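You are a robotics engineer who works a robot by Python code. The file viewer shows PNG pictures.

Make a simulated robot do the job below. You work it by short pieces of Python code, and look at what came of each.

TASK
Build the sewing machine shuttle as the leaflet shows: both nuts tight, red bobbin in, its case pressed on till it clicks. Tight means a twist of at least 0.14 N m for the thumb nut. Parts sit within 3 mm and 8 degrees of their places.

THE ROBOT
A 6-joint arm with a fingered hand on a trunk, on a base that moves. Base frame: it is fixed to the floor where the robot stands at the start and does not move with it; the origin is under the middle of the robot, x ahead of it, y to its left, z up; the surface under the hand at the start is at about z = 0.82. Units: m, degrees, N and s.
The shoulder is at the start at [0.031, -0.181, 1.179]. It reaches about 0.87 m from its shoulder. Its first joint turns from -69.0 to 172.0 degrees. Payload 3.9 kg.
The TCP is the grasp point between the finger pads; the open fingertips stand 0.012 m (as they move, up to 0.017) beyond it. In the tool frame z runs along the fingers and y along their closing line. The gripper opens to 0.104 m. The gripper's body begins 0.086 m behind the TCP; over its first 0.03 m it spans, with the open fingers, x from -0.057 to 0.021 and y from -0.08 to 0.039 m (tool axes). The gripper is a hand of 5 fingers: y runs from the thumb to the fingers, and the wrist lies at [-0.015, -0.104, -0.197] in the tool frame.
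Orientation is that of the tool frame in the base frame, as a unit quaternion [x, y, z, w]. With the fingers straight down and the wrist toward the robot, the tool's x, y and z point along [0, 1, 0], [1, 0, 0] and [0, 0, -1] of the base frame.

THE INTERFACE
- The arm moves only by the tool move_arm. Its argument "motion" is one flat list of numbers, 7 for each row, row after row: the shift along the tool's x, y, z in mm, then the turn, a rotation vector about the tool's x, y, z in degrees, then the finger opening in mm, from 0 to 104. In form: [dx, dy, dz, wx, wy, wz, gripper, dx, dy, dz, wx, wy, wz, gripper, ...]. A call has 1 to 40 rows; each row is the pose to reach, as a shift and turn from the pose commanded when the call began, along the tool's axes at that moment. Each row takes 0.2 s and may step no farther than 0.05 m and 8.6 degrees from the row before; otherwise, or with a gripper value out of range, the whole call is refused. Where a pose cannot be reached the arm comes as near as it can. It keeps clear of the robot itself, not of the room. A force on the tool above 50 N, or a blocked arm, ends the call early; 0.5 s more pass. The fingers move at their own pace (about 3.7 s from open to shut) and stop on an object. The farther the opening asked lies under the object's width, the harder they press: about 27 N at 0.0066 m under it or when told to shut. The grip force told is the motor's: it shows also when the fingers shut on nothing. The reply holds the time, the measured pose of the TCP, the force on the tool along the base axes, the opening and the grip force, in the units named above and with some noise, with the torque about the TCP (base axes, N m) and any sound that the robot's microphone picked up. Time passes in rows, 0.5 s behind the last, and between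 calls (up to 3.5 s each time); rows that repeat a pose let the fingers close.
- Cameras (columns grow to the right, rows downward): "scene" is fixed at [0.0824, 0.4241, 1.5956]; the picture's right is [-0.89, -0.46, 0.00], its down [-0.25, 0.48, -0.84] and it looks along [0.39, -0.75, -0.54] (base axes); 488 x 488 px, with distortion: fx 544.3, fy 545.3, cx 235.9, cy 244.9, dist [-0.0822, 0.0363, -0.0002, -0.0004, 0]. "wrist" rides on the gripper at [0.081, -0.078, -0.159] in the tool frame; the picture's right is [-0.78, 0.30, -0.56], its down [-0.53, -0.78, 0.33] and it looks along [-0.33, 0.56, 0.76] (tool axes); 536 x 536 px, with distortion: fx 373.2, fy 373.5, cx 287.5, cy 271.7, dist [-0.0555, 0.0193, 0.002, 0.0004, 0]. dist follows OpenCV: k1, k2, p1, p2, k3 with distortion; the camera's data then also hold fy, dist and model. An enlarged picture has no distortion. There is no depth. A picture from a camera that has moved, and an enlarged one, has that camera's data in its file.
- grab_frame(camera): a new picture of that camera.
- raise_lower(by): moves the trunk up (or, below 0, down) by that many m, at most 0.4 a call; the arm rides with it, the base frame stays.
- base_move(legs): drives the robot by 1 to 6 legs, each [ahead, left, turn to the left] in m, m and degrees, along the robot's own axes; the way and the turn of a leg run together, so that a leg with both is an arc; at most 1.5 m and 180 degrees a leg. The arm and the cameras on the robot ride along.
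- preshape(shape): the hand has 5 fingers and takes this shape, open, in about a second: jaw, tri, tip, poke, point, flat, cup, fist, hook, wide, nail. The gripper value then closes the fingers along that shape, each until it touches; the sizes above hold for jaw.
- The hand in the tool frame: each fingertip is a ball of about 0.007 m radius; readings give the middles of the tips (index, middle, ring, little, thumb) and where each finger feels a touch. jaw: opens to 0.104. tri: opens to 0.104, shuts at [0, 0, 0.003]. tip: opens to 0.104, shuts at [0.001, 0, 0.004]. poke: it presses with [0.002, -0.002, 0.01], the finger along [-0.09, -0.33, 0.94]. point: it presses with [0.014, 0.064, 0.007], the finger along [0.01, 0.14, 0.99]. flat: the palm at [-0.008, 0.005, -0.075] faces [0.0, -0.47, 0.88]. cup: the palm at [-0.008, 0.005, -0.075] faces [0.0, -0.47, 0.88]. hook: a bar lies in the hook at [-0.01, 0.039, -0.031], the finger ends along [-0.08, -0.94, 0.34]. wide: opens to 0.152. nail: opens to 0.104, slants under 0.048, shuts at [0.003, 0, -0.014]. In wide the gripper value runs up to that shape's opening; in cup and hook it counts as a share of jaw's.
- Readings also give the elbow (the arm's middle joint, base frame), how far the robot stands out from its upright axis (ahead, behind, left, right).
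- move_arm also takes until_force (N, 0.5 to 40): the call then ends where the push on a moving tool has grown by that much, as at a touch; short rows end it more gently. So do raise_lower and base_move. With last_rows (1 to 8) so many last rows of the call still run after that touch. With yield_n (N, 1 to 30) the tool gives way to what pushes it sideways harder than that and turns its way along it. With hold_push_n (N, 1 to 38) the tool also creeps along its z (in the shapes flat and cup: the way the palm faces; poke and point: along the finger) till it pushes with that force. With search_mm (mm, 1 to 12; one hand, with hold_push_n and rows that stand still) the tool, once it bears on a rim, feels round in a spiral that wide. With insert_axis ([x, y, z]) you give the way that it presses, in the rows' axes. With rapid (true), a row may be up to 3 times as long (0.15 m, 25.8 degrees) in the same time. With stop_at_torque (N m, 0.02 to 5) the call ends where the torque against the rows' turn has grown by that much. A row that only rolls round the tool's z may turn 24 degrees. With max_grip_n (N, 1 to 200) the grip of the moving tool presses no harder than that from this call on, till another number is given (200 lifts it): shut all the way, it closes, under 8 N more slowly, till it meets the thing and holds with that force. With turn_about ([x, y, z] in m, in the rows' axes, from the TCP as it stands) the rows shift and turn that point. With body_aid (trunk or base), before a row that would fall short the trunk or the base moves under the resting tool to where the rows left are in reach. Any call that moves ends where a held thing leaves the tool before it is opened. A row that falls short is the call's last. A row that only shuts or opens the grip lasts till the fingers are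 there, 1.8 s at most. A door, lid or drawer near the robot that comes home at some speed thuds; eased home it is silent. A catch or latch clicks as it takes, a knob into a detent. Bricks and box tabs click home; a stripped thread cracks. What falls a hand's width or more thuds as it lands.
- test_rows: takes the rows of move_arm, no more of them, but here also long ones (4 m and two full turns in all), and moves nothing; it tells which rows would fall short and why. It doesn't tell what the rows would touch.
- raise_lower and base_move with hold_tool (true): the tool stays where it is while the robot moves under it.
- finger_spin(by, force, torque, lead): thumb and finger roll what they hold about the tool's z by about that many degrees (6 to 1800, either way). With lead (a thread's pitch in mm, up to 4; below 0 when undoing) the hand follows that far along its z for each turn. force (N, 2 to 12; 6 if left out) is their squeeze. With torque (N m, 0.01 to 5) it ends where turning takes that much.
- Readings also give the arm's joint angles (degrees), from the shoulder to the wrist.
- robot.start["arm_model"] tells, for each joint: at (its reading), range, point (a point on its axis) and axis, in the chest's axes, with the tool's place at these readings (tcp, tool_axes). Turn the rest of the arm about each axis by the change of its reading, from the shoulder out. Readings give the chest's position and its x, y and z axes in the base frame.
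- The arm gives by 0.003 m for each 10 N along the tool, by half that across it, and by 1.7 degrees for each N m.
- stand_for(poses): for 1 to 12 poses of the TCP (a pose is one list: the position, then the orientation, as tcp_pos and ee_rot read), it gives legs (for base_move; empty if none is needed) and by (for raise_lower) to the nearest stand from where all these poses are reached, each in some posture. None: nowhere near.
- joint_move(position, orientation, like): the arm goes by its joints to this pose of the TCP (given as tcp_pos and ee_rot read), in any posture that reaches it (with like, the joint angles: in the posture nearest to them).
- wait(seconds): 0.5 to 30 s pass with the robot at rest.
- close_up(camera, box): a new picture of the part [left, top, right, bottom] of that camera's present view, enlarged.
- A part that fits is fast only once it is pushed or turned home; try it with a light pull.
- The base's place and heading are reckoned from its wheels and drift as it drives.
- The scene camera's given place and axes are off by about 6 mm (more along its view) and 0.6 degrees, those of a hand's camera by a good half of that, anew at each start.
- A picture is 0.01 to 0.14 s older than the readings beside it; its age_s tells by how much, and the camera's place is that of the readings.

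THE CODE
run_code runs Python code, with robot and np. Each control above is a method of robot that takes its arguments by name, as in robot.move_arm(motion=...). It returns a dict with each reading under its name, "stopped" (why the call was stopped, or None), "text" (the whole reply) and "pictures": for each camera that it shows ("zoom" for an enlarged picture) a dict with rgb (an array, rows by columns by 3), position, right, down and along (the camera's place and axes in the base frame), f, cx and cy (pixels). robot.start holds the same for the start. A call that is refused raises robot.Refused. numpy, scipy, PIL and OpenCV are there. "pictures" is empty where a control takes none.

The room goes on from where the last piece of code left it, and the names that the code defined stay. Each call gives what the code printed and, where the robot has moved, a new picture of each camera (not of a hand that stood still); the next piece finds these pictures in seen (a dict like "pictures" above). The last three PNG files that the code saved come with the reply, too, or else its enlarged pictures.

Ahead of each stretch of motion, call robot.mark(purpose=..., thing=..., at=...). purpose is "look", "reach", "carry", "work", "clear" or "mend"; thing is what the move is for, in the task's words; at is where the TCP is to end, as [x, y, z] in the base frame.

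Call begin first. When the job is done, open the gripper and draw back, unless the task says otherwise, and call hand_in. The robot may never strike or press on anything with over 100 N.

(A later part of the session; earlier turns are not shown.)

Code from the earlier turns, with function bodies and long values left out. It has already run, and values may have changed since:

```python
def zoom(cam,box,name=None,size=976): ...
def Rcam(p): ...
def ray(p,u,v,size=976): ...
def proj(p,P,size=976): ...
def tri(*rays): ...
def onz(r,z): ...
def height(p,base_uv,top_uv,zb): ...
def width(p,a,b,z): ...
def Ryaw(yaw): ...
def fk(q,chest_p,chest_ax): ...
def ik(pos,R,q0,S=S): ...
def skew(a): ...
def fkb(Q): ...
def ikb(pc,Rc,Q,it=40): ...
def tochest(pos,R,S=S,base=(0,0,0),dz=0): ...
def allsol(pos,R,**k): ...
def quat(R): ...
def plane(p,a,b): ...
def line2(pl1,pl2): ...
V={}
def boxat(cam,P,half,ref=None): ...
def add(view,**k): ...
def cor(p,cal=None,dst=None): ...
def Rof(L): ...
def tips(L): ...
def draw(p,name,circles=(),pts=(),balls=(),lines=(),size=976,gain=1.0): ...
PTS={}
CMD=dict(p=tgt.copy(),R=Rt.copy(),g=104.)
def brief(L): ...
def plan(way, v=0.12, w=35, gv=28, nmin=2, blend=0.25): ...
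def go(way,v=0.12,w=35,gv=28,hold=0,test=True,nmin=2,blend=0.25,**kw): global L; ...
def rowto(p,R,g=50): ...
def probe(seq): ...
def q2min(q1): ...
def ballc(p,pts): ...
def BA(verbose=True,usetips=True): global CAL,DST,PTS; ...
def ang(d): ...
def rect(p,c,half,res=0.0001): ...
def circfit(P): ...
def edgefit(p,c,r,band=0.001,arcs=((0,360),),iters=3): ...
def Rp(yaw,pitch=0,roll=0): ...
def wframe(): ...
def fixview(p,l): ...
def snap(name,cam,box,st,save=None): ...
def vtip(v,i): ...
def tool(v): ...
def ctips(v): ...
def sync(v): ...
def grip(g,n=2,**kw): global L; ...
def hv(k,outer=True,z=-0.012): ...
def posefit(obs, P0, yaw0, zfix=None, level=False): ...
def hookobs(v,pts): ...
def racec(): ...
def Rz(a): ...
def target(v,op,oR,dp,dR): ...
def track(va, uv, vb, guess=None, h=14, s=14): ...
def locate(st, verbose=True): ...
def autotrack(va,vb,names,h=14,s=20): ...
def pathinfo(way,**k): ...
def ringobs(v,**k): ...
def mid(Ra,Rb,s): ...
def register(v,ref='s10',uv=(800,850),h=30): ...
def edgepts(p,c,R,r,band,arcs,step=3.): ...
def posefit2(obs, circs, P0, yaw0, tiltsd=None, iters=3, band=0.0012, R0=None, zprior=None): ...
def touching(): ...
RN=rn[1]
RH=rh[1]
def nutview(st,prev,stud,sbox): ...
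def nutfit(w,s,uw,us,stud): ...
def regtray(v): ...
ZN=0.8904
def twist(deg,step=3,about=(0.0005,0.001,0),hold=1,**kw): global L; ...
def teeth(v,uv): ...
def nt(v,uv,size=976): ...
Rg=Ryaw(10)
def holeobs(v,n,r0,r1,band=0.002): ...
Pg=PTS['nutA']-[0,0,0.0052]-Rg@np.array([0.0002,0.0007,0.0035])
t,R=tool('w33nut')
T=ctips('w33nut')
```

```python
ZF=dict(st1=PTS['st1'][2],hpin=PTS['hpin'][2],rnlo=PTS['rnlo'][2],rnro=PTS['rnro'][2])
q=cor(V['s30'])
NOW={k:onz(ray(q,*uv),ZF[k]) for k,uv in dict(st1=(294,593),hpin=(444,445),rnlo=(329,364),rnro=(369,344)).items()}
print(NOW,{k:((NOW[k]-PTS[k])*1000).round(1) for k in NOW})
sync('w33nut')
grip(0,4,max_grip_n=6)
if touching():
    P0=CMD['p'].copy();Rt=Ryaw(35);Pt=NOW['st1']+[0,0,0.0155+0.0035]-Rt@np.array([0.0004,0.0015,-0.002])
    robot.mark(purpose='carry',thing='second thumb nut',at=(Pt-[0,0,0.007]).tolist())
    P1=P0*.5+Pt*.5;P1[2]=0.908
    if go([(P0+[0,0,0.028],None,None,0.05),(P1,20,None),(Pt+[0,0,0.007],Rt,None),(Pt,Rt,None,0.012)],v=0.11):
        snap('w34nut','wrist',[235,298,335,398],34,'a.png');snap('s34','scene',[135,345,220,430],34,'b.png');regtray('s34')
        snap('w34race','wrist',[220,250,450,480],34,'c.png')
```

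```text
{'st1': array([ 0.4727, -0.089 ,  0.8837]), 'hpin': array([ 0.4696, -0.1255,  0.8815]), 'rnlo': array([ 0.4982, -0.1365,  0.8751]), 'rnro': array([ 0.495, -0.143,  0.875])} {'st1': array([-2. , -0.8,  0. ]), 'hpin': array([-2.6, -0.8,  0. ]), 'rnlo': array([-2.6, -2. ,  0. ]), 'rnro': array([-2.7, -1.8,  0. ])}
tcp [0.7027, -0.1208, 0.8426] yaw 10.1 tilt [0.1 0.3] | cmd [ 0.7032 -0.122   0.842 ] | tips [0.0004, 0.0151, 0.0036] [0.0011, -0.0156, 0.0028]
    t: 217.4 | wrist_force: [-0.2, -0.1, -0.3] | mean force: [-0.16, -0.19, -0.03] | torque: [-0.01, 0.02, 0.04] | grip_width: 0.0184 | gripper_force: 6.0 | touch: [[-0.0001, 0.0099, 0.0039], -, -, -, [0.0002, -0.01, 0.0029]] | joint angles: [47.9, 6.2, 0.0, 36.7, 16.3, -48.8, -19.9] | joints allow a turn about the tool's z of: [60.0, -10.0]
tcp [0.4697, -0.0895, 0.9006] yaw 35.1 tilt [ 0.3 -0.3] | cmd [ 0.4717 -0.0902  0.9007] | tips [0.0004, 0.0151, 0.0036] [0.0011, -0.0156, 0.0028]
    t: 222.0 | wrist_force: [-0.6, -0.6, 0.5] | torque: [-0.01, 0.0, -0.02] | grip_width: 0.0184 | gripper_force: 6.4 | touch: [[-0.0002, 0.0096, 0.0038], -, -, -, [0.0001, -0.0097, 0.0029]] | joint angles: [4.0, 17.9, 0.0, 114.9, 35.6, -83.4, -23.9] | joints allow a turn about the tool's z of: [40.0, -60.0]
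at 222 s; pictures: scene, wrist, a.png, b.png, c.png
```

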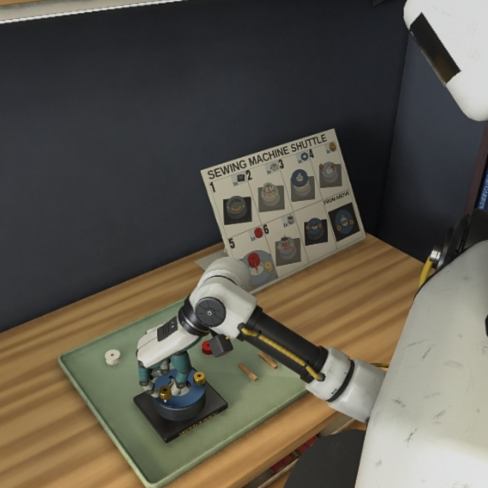

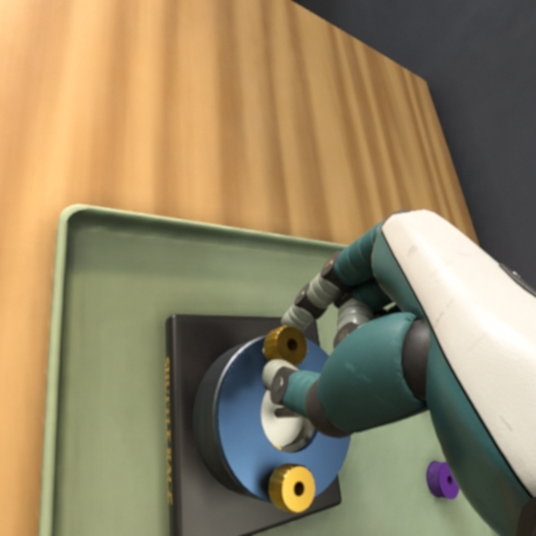

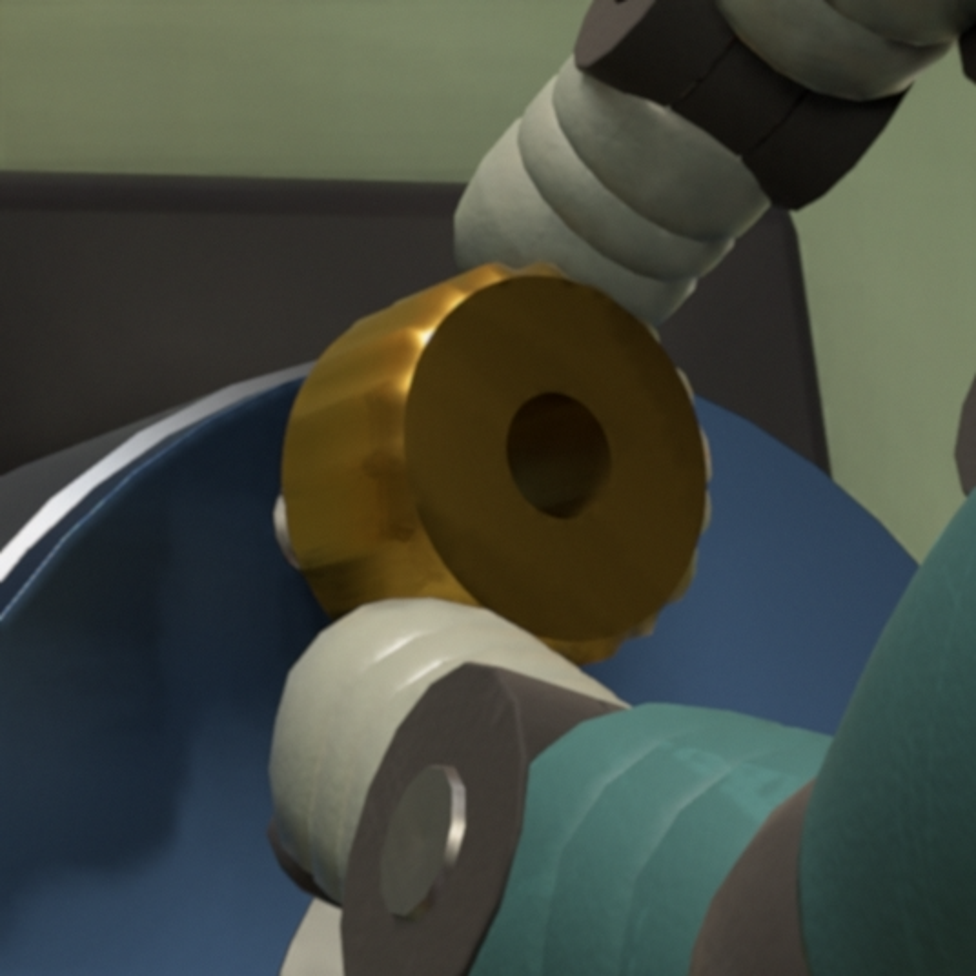

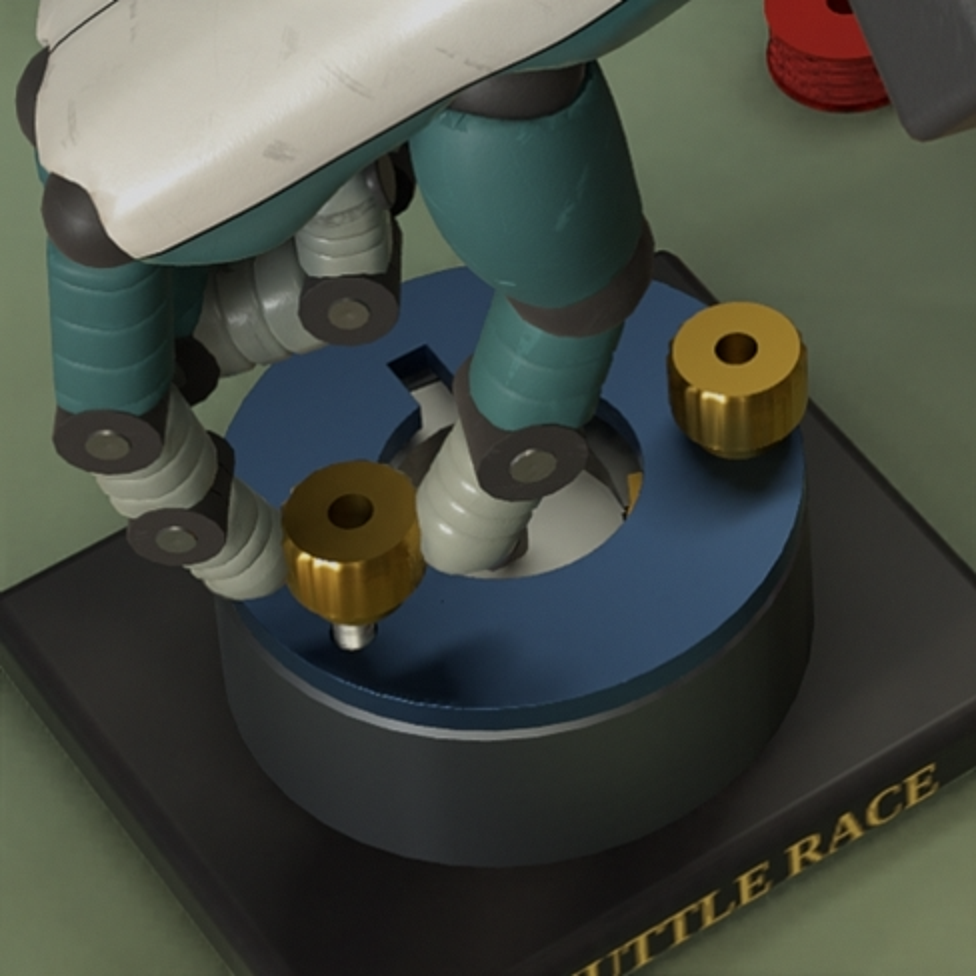

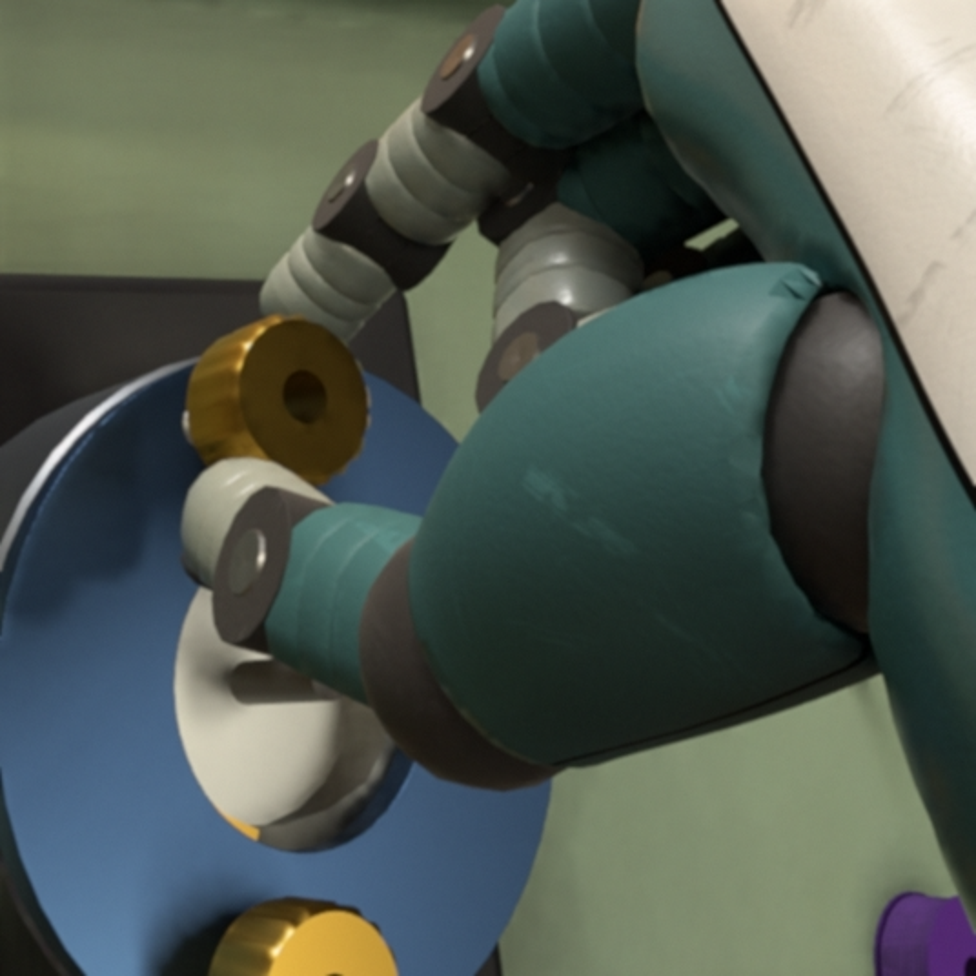

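```python
snap('w34n2','wrist',[245,440,341,536],34,'c.png');snap('w34far','wrist',[400,435,490,525],34)
c,r,*_=edgefit(V['s34'],onz(ray(cor(V['s34']),736,348),ZN),RN,0.0006);print(c,r);PTS['n2c']=c
holeobs('w34n2','n2c',RN,RH,0.0015);holeobs('w34far','purple',0.0142,0.0035,0.0015)
locate(34)
ZR=0.8750
RG=edgefit(V['s30'],[0.469,-0.1255,ZR],0.0205,0.001,arcs=((0,310),));print(RG,edgefit(V['w34race'],RG[0],0.0205,0.001,arcs=((110,240),)),edgefit(V['w34race'],RG[0],0.0452,0.001,arcs=((10,50),(100,160),(255,290))))
PTS['st1c']=NOW['st1']
npos,nR=nutfit('w34nut','s34',(558,455),(350,511),'st1c')
draw(V['w34nut'],'a.png',circles=[(npos,RN),(npos,RH),(PTS['st1c']-[0,0,.0087],.003),(RG[0],.0452)]);draw(V['s34'],'b.png',circles=[(npos,RN),(PTS['st1c']-[0,0,.0087],.003)])
```

```text
[ 0.4431 -0.1517  0.8904] 0.00979
n2c [ 0.4424 -0.1509  0.8904] 0.00333
purple [ 0.5953 -0.2707  0.8408] 0.0035
station 34 [ 0.31 -0.89  0.39  0.02 -0.01  0.15] res [ 0.1  0.4 -0.1 -0.5]
(array([ 0.4691, -0.1259,  0.875 ]), np.float64(0.02056), 0.051, 104) (array([ 0.469 , -0.1258,  0.875 ]), np.float64(0.02068), 0.004, 43) (array([ 0.4689, -0.1257,  0.875 ]), np.float64(0.04546), 0.096, 33)
pos [ 0.4716 -0.0891  0.9015] tilt [-1.1 -1.2] yaw 0.0 med 0.21 sd [  0.12   0.05   0.16   0.6    0.4  100.  ] pt res [-0.2  0.3 -0.6 -0.6]
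top-stud [-1.15 -0.12 17.87] bottom-stud [-0.83 -0.41  2.38] in tool [-0.73  0.75 -0.79] tcp [ 0.4705 -0.089   0.9007] [np.float64(0.07), np.float64(0.07)]
at 222 s; pictures: c.png, a.png, b.png
```

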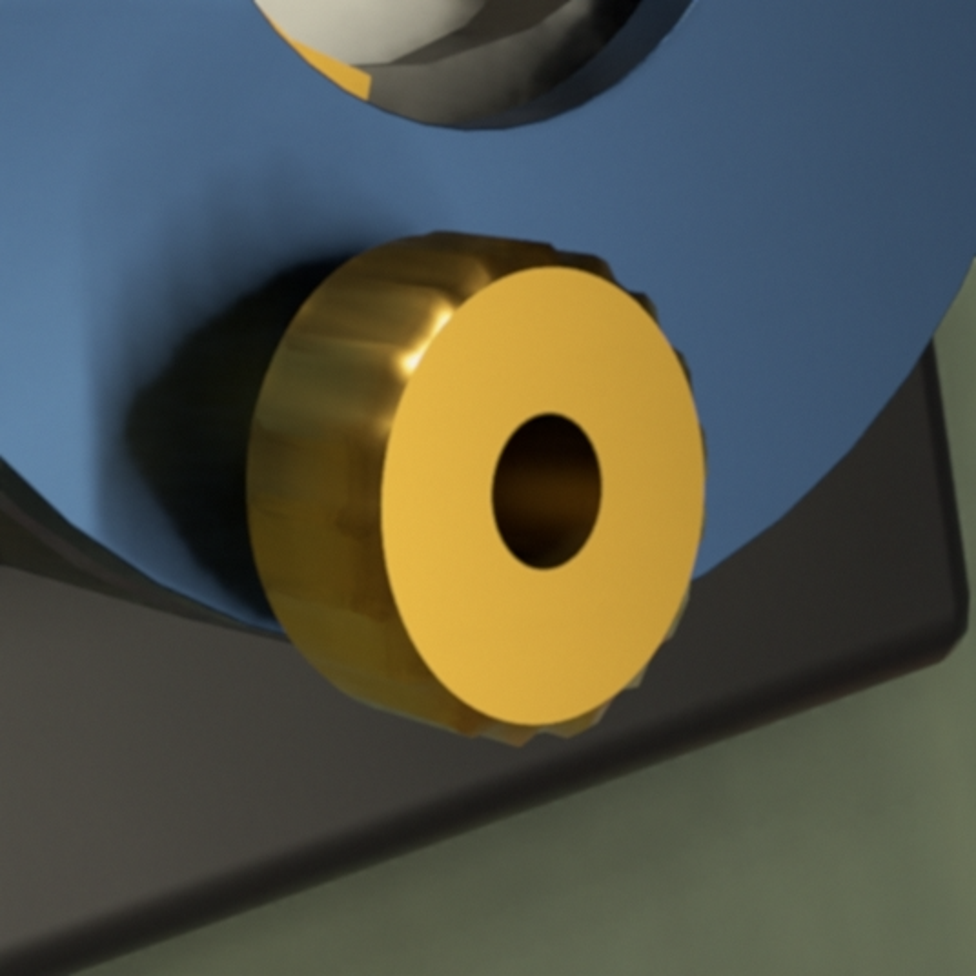

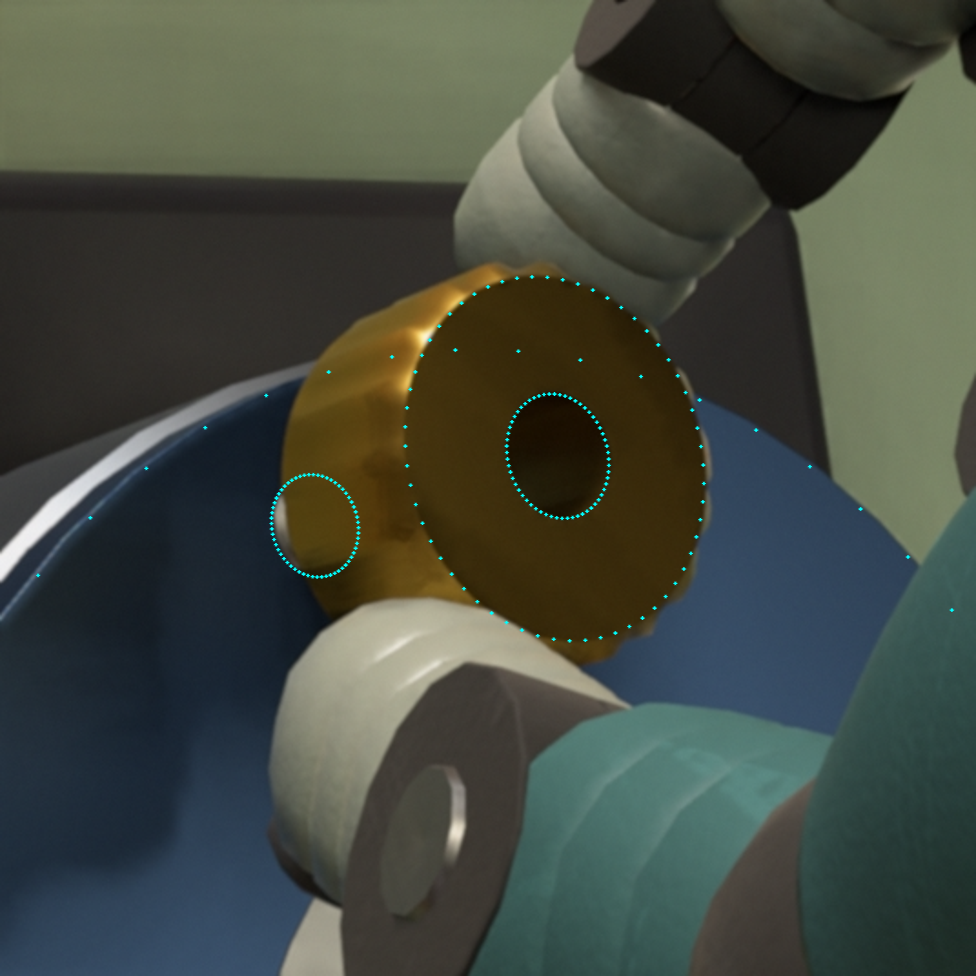

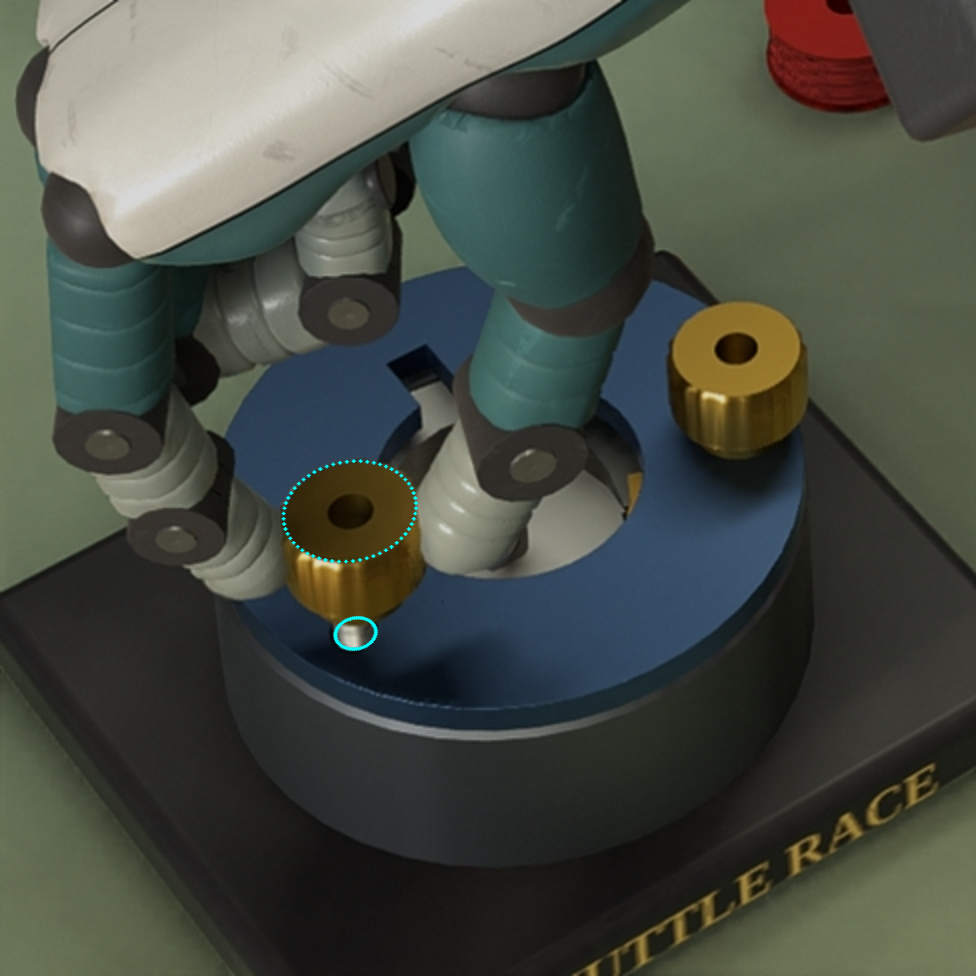

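```python
sync('w34nut');P0=CMD['p']+[0.0010,0.0001,0]
go([(P0-[0,0,0.001],None,None,0.004),(P0-[0,0,0.010],None,None,0.006)],until_force=2.5,hold=2)
def nut1view(st,guess):
    w='w%dnut'%st;s='s%d'%st
    snap(w,'wrist',[235,298,335,398],st,'a.png');snap(s,'scene',[135,345,220,430],st,'b.png');regtray(s)
    snap('w%dn2'%st,'wrist',[245,440,341,536],st);holeobs('w%dn2'%st,'n2c',RN,RH,0.002);locate(st)
    uw=track('w34nut',(558,455),w,h=50,s=40);us=track('s34',(350,511),s,guess,h=20,s=20);print(uw,us)
    return nutfit(w,s,uw[0],us[0],'st1c')
npos,nR=nut1view(35,(348,538))
```

```text
STOPPED: stopped in row 11: the force on the tool changed by as much as was asked; the commanded pose now lies on the row's line, as far along as the tool got
tcp [0.4704, -0.0891, 0.8946] yaw 35.1 tilt [ 0.3 -0.3] | cmd [ 0.4704 -0.0891  0.8946] | tips [0.0004, 0.0151, 0.0036] [0.0011, -0.0156, 0.0028]
    t: 224.8 | wrist_force: [1.8, 1.1, 0.9] | torque: [-0.05, 0.0, 0.0] | grip_width: 0.0184 | gripper_force: 6.2 | touch: [[-0.0001, 0.01, 0.0039], -, -, -, [0.0006, -0.0103, 0.003]] | joint angles: [3.9, 17.4, 0.0, 113.7, 35.2, -82.5, -24.7] | joints allow a turn about the tool's z of: [40.0, -60.0] | stopped in row 11: the force on the tool changed by as much as was asked; the commanded pose now lies on the row's line, as far along as the tool got
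n2c [ 0.4427 -0.1516  0.8904] 0.00335
station 35 [ 0.27 -0.04  0.16 -0.   -0.    0.  ] res [ 0. -0.]
(array([563.0595, 454.5059]), 0.94) (array([343.9929, 537.7406]), 0.99)
pos [ 0.4731 -0.0889  0.8954] tilt [-0.6 -1.5] yaw 0.0 med 0.30 sd [  0.13   0.06   0.17   0.62   0.42 100.  ] pt res [-0.7  0.4 -1.1 -0.8]
top-stud [ 0.36  0.11 11.76] bottom-stud [ 0.77 -0.05 -3.74] in tool [-0.86  0.79 -1.  ] tcp [ 0.4719 -0.0886  0.8944] [np.float64(0.12), np.float64(0.12)]
at 225 s; pictures: scene, wrist, a.png, b.png
```

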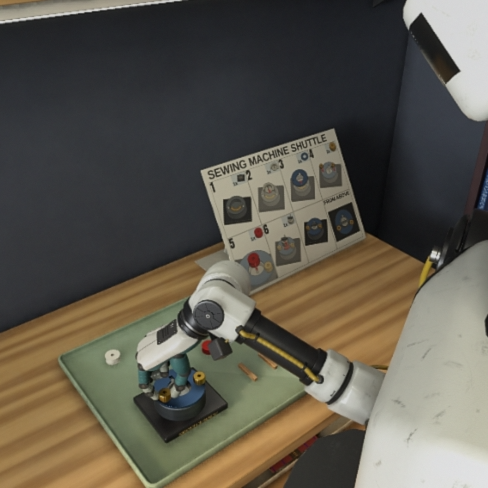

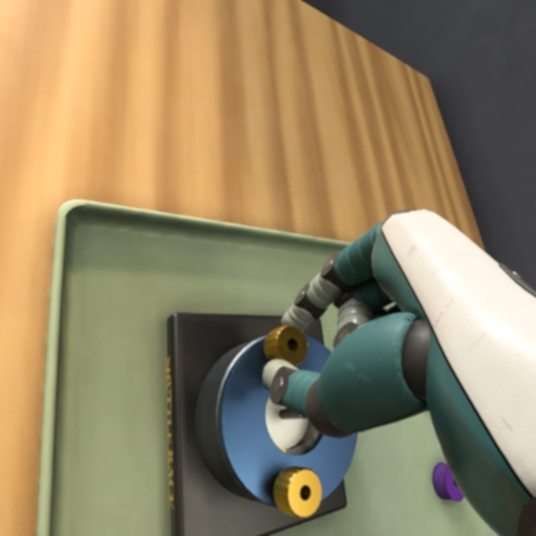

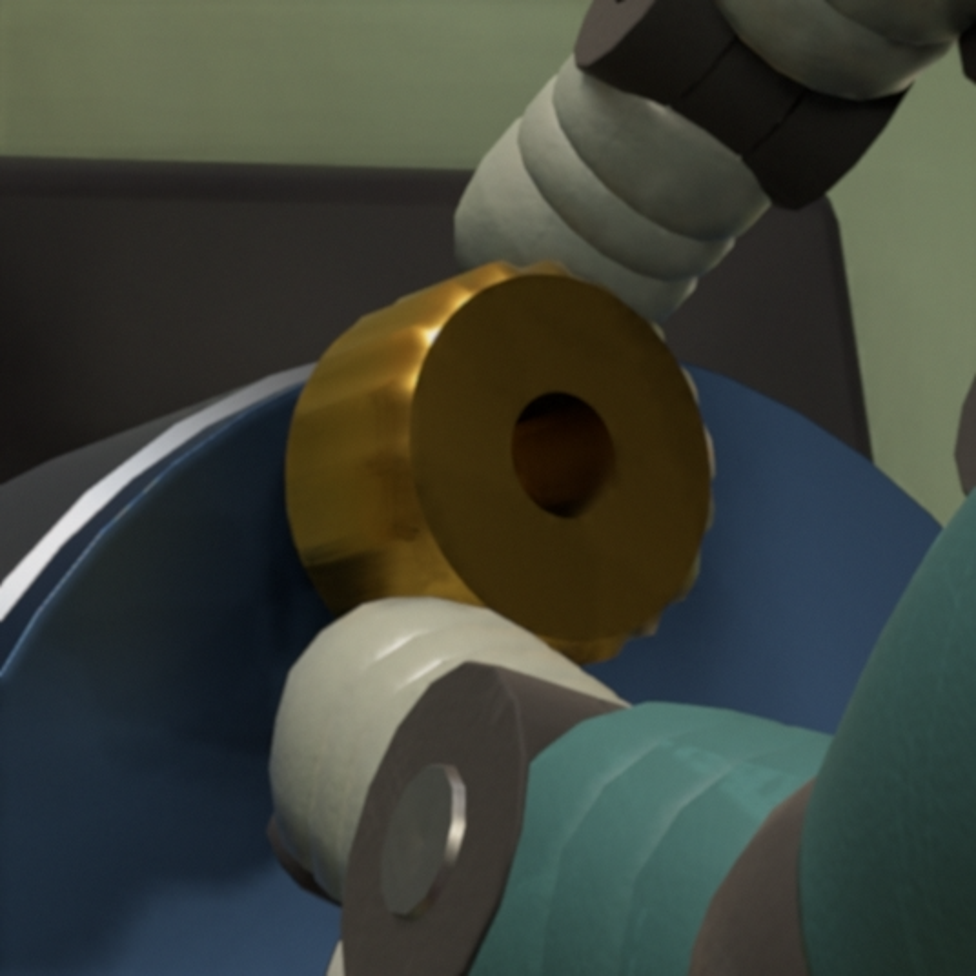

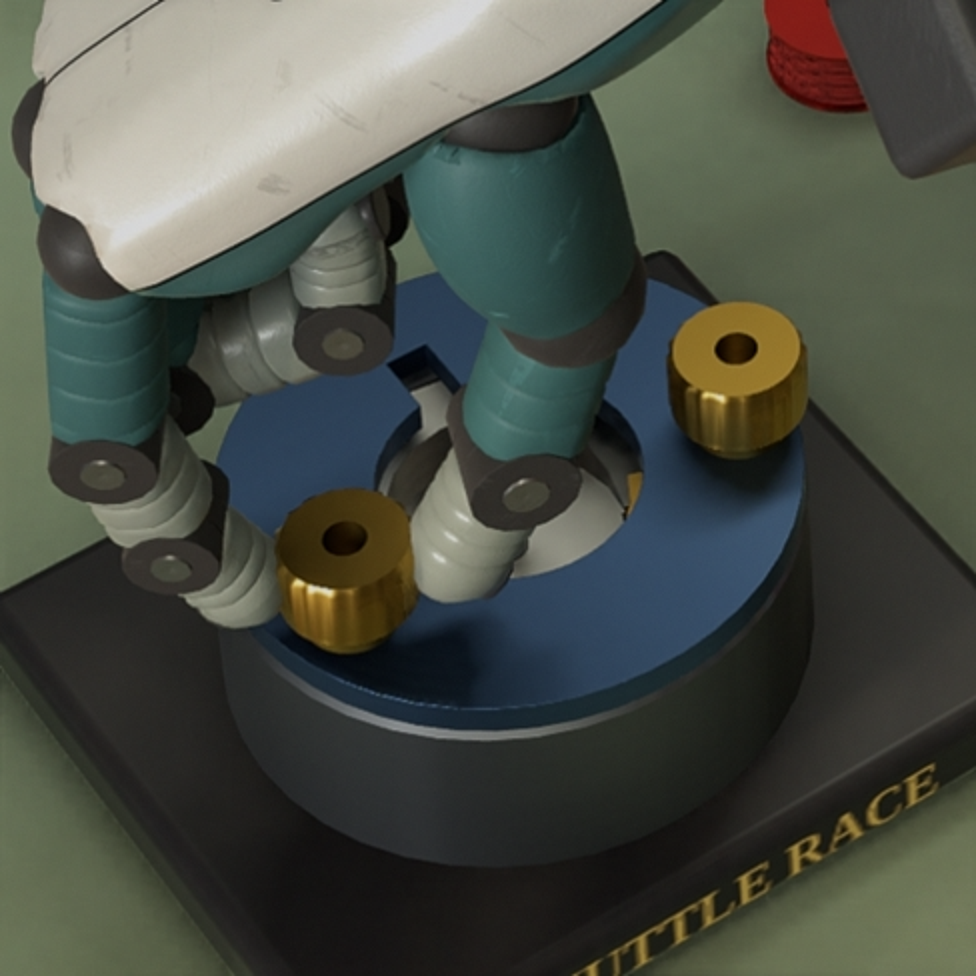

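```python
robot.mark(purpose='work',thing='second thumb nut',at=[0.472,-0.0886,0.8895])
L=robot.finger_spin(by=1260,force=6,torque=0.1,lead=1.25)
brief(L);print(L['stopped'])
npos,nR=nut1view(36,(346,558))
```

```text
tcp [0.4716, -0.0898, 0.8857] yaw 56.8 tilt [ 0.7 -0.3] | cmd [ 0.4704 -0.0891  0.8946] | tips [0.0004, 0.0191, 0.005] [-0.0042, -0.0213, 0.0029]
    t: 295.9 | wrist_force: [-0.7, -0.3, 0.3] | mean force: [0.66, 0.73, 0.84] | torque: [-0.05, 0.0, -0.01] | grip_width: 0.0215 | gripper_force: 0.0 | joint angles: [8.4, 21.3, 0.0, 107.1, 50.1, -87.7, -44.9] | fingers rolled: 1247.0 | strokes: 29 | stopped: the twist at the wrist rose to the torque asked for
the twist at the wrist rose to the torque asked for
n2c [ 0.4418 -0.1512  0.8904] 0.00335
station 36 [ 0.87 -0.35  0.59 -0.01 -0.01  0.  ] res [0. 0.]
(array([605.302 , 434.7922]), 0.75) (array([347.967 , 557.5119]), 0.89)
pos [ 0.4731 -0.0891  0.8912] tilt [-0.7 -1.9] yaw 0.0 med 0.30 sd [  0.11   0.03   0.13   0.64   0.39 100.  ] pt res [-1.2 -0.3 -2.1 -1.5]
top-stud [ 0.35 -0.11  7.51] bottom-stud [ 0.86 -0.29 -7.98] in tool [-0.5   0.93 -5.29] tcp [ 0.4722 -0.0896  0.8859] [np.float64(0.22), np.float64(0.22)]
at 296 s; pictures: scene, wrist, a.png, b.png
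```

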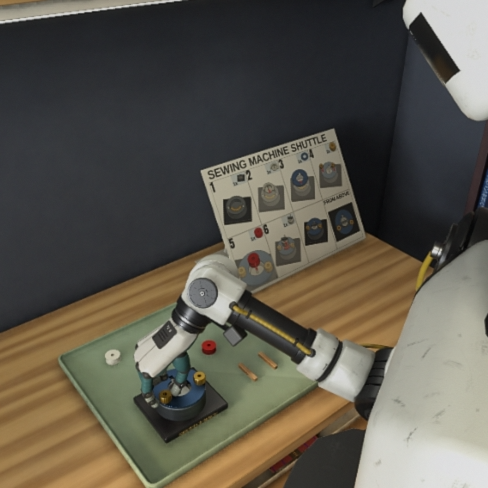

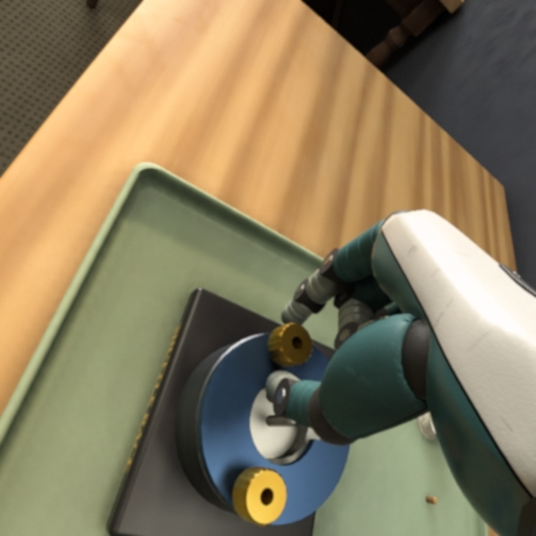

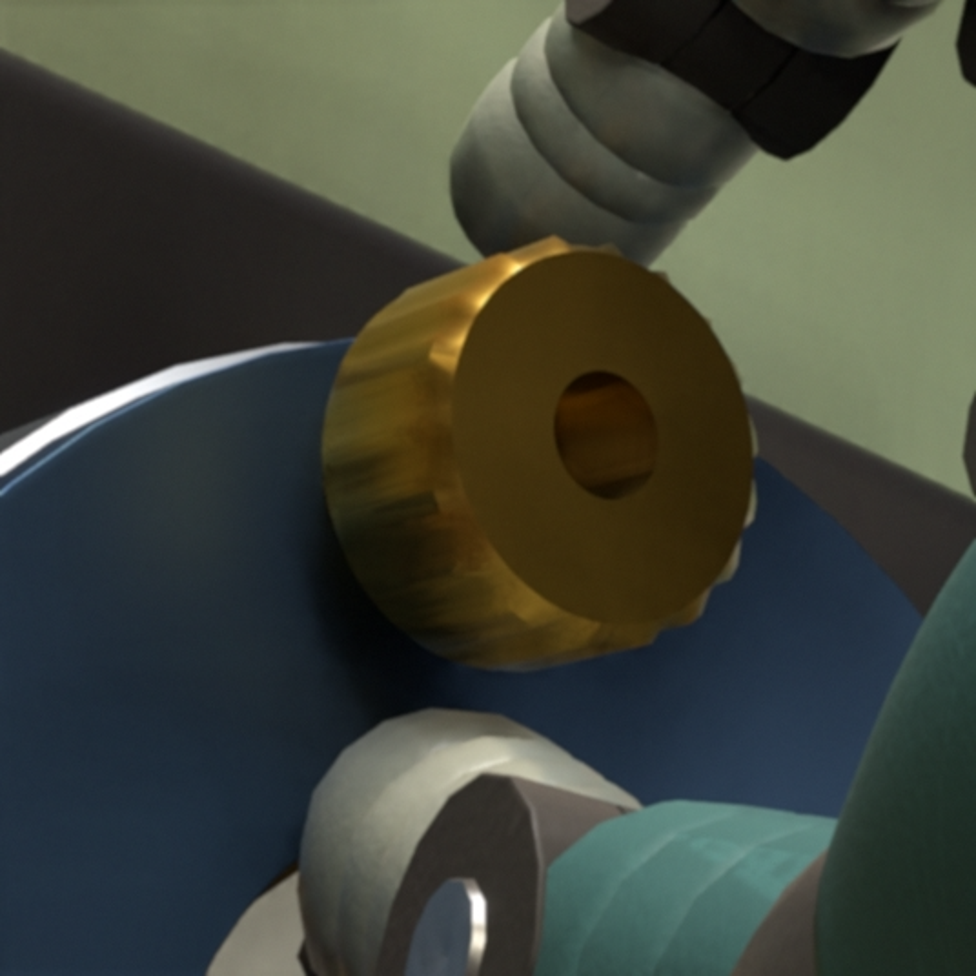

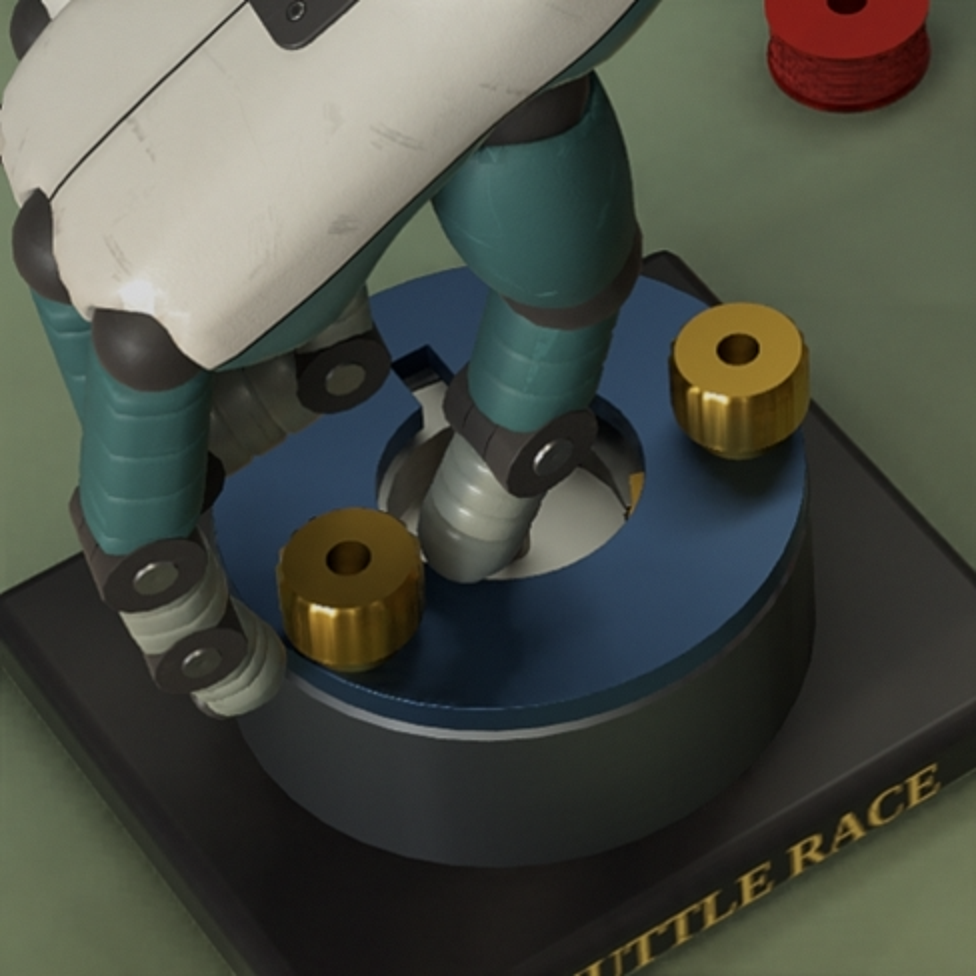

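```python
sync('w36nut');CMD['g']=26;N1=np.r_[PTS['st1c'][:2],npos[2]]+[-0.0002,0,0]
go([(CMD['p']+[0,0,0.021],Ryaw(55),30,0.04)])
L=robot.preshape(shape='tri');CMD['g']=104
Rg=Ryaw(55);Pg=N1-Rg@np.array([-0.0003,0.002,-0.0022])
robot.mark(purpose='work',thing='second thumb nut',at=Pg.tolist())
go([(Pg+[0,0,0.013],Rg,32,0.03),(Pg,Rg,32,0.02)])
snap('w37nut','wrist',[220,275,360,415],37,'a.png');snap('s37','scene',[135,345,220,430],37,'b.png');regtray('s37')
snap('w37n2','wrist',[215,440,311,536],37);holeobs('w37n2','n2c',RN,RH,0.002);locate(37)
t,R=tool('w37nut');c=edgefit(V['w37nut'],N1,RN,0.0008);print(c,(c[0]-t)@R*1000,L['fingertips'])
```

```text
tcp [0.4723, -0.0891, 0.9056] yaw 55.3 tilt [ 0.2 -0.1] | cmd [ 0.4722 -0.0896  0.9069] | tips [0.0008, 0.022, 0.0037] [-0.0005, -0.0224, 0.0032]
    t: 297.3 | wrist_force: [-0.5, 0.1, 1.1] | torque: [-0.01, 0.01, 0.0] | grip_width: 0.0316 | gripper_force: 0.0 | joint angles: [9.1, 22.5, 0.0, 109.9, 50.9, -89.7, -40.6] | joints allow a turn about the tool's z of: [60.0, -40.0]
tcp [0.4703, -0.0909, 0.8877] yaw 55.0 tilt [ 0.1 -0. ] | cmd [ 0.4711 -0.0905  0.889 ] | tips [0.0091, 0.023, 0.0042] [0.0001, -0.0242, 0.003]
    t: 305.5 | wrist_force: [-0.6, -0.2, -0.6] | torque: [-0.01, -0.02, -0.03] | grip_width: 0.0324 | gripper_force: 0.0 | joint angles: [8.0, 22.0, 0.0, 107.8, 50.3, -87.5, -42.5] | joints allow a turn about the tool's z of: [60.0, -40.0]
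n2c [ 0.4426 -0.1508  0.8904] 0.00335
station 37 [ 0.28 -0.78  0.38 -0.01 -0.01 -0.  ] res [0. 0.]
(array([ 0.4732, -0.0893,  0.8912]), np.float64(0.00978), 0.085, 118) [-0.9364  3.4149 -2.5945] [[0.0091, 0.023, 0.0042], [-0.0092, 0.0231, 0.0041], [-0.0248, -0.0069, -0.0548], [-0.0359, -0.0082, -0.0622], [0.0001, -0.0242, 0.003]]
at 306 s; pictures: scene, wrist, a.png, b.png
```

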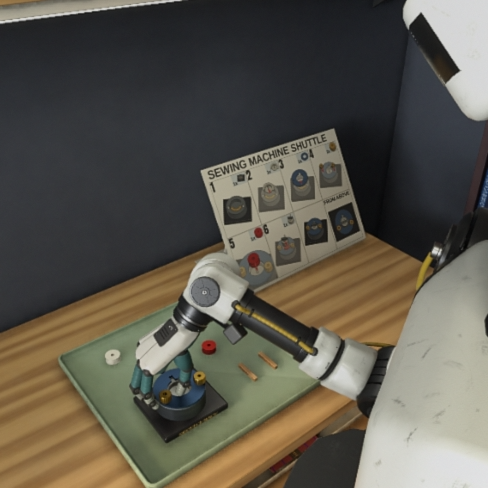

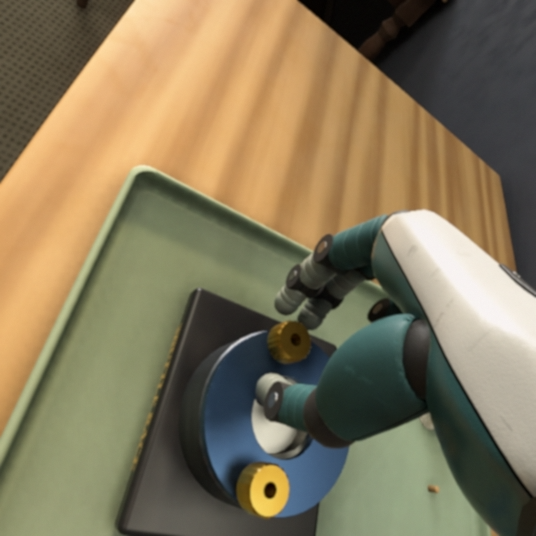

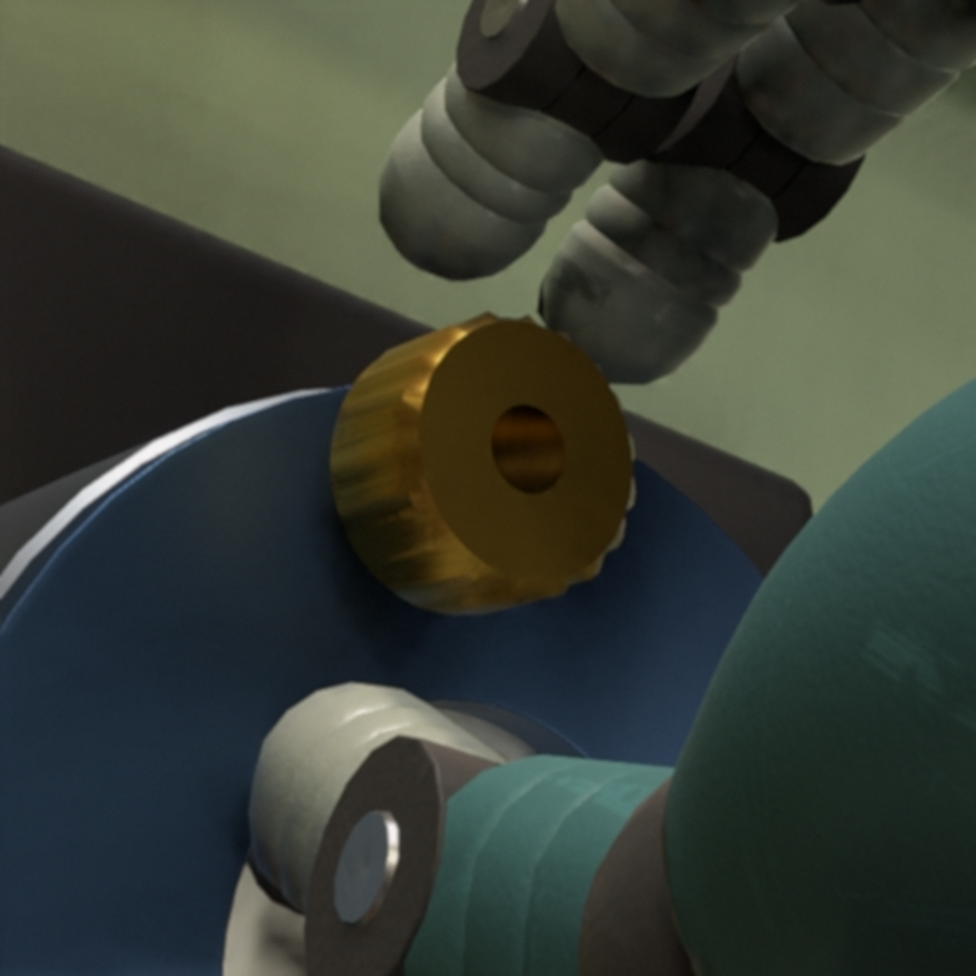

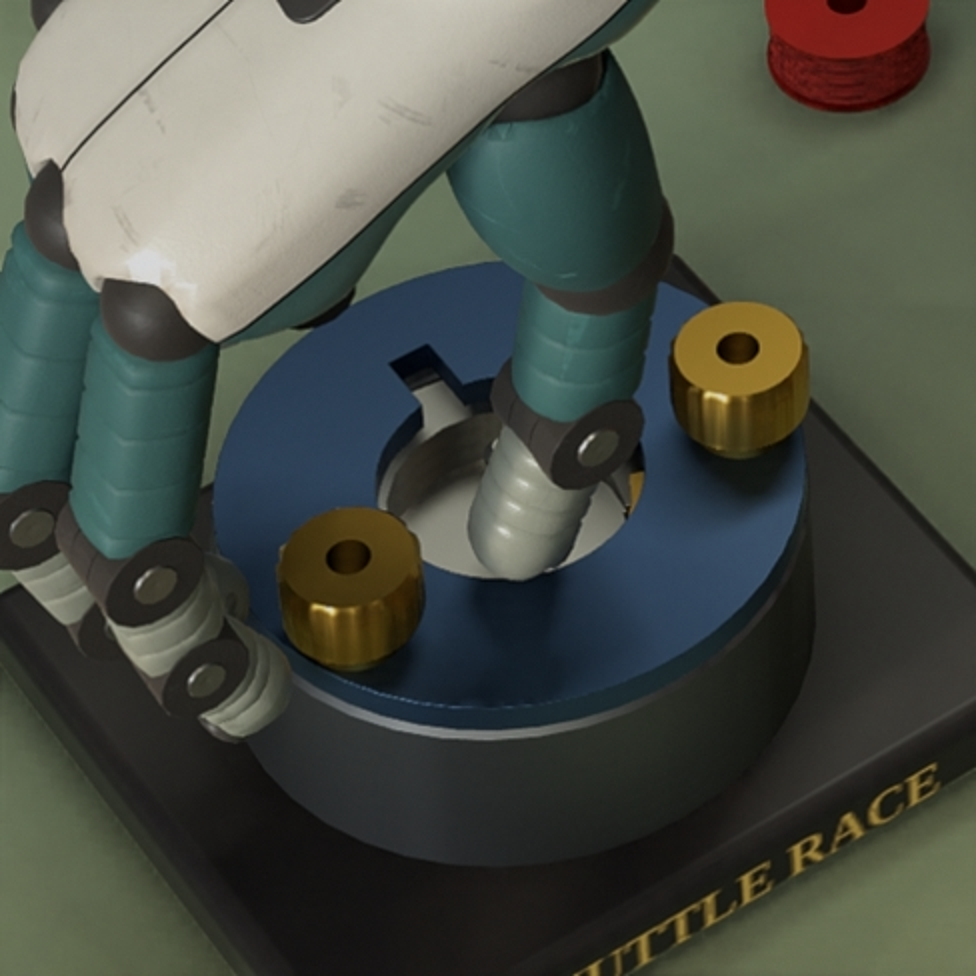

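```python
sync('w37nut')
L=robot.move_arm(motion=[-0.3,1.2,0,0,0,0,26]+[-0.3,1.2,0,0,0,0,0]*3,max_grip_n=15);CMD['g']=0;brief(L);print(L['fingertips'])
snap('w38nut','wrist',[220,275,360,415],38,'c.png')
if touching() and np.linalg.norm(L['mean force'])<6:
    twist(45,step=3,about=(-0.0005,0.002,0),stop_at_torque=0.19);print(L['fingertips'])
    snap('w39nut','wrist',[220,275,360,415],39,'a.png');snap('s39','scene',[135,345,220,430],39,'b.png');regtray('s39')
```

```text
tcp [0.4718, -0.0883, 0.8883] yaw 55.0 tilt [ 0.1 -0. ] | cmd [ 0.4704 -0.0915  0.8886] | tips [0.0091, 0.0125, 0.0028] [-0.0002, -0.0152, 0.0022]
    t: 308.1 | wrist_force: [-0.5, 0.4, -0.6] | mean force: [-0.12, 0.04, -0.27] | torque: [0.02, 0.0, 0.06] | grip_width: 0.0143 | gripper_force: 15.3 | touch: [[0.0064, 0.0091, 0.0046], [-0.0075, 0.0088, 0.0049], -, -, [-0.0005, -0.0096, 0.0017]] | joint angles: [8.3, 21.6, 0.0, 107.7, 50.0, -87.7, -42.6] | joints allow a turn about the tool's z of: [60.0, -40.0]
[[0.0091, 0.0125, 0.0028], [-0.0092, 0.0127, 0.0039], [-0.0243, -0.0063, -0.0628], [-0.0362, -0.0081, -0.0678], [-0.0002, -0.0152, 0.0022]]
tcp [0.4725, -0.0846, 0.8882] yaw 10.1 tilt [-0.   0.2] | cmd [ 0.4725 -0.0846  0.8882] | tips [0.0087, 0.0087, 0.0026] [0.0079, -0.0098, 0.0019]
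    t: 313.2 | wrist_force: [0.7, 7.3, 1.0] | torque: [0.01, 0.0, 0.04] | grip_width: 0.012 | gripper_force: 14.9 | touch: [[0.0039, 0.0052, 0.0032], [-0.0078, 0.0101, 0.004], -, -, [0.0043, -0.006, 0.0021]] | joint angles: [1.1, 6.7, 0.0, 115.4, 11.6, -79.2, -6.1] | joints allow a turn about the tool's z of: [10.0, -90.0]
[[0.0087, 0.0087, 0.0026], [-0.0085, 0.0132, 0.0036], [-0.0257, -0.0052, -0.0643], [-0.0369, -0.0059, -0.0701], [0.0079, -0.0098, 0.0019]]
at 313 s; pictures: scene, wrist, c.png, a.png, b.png
```

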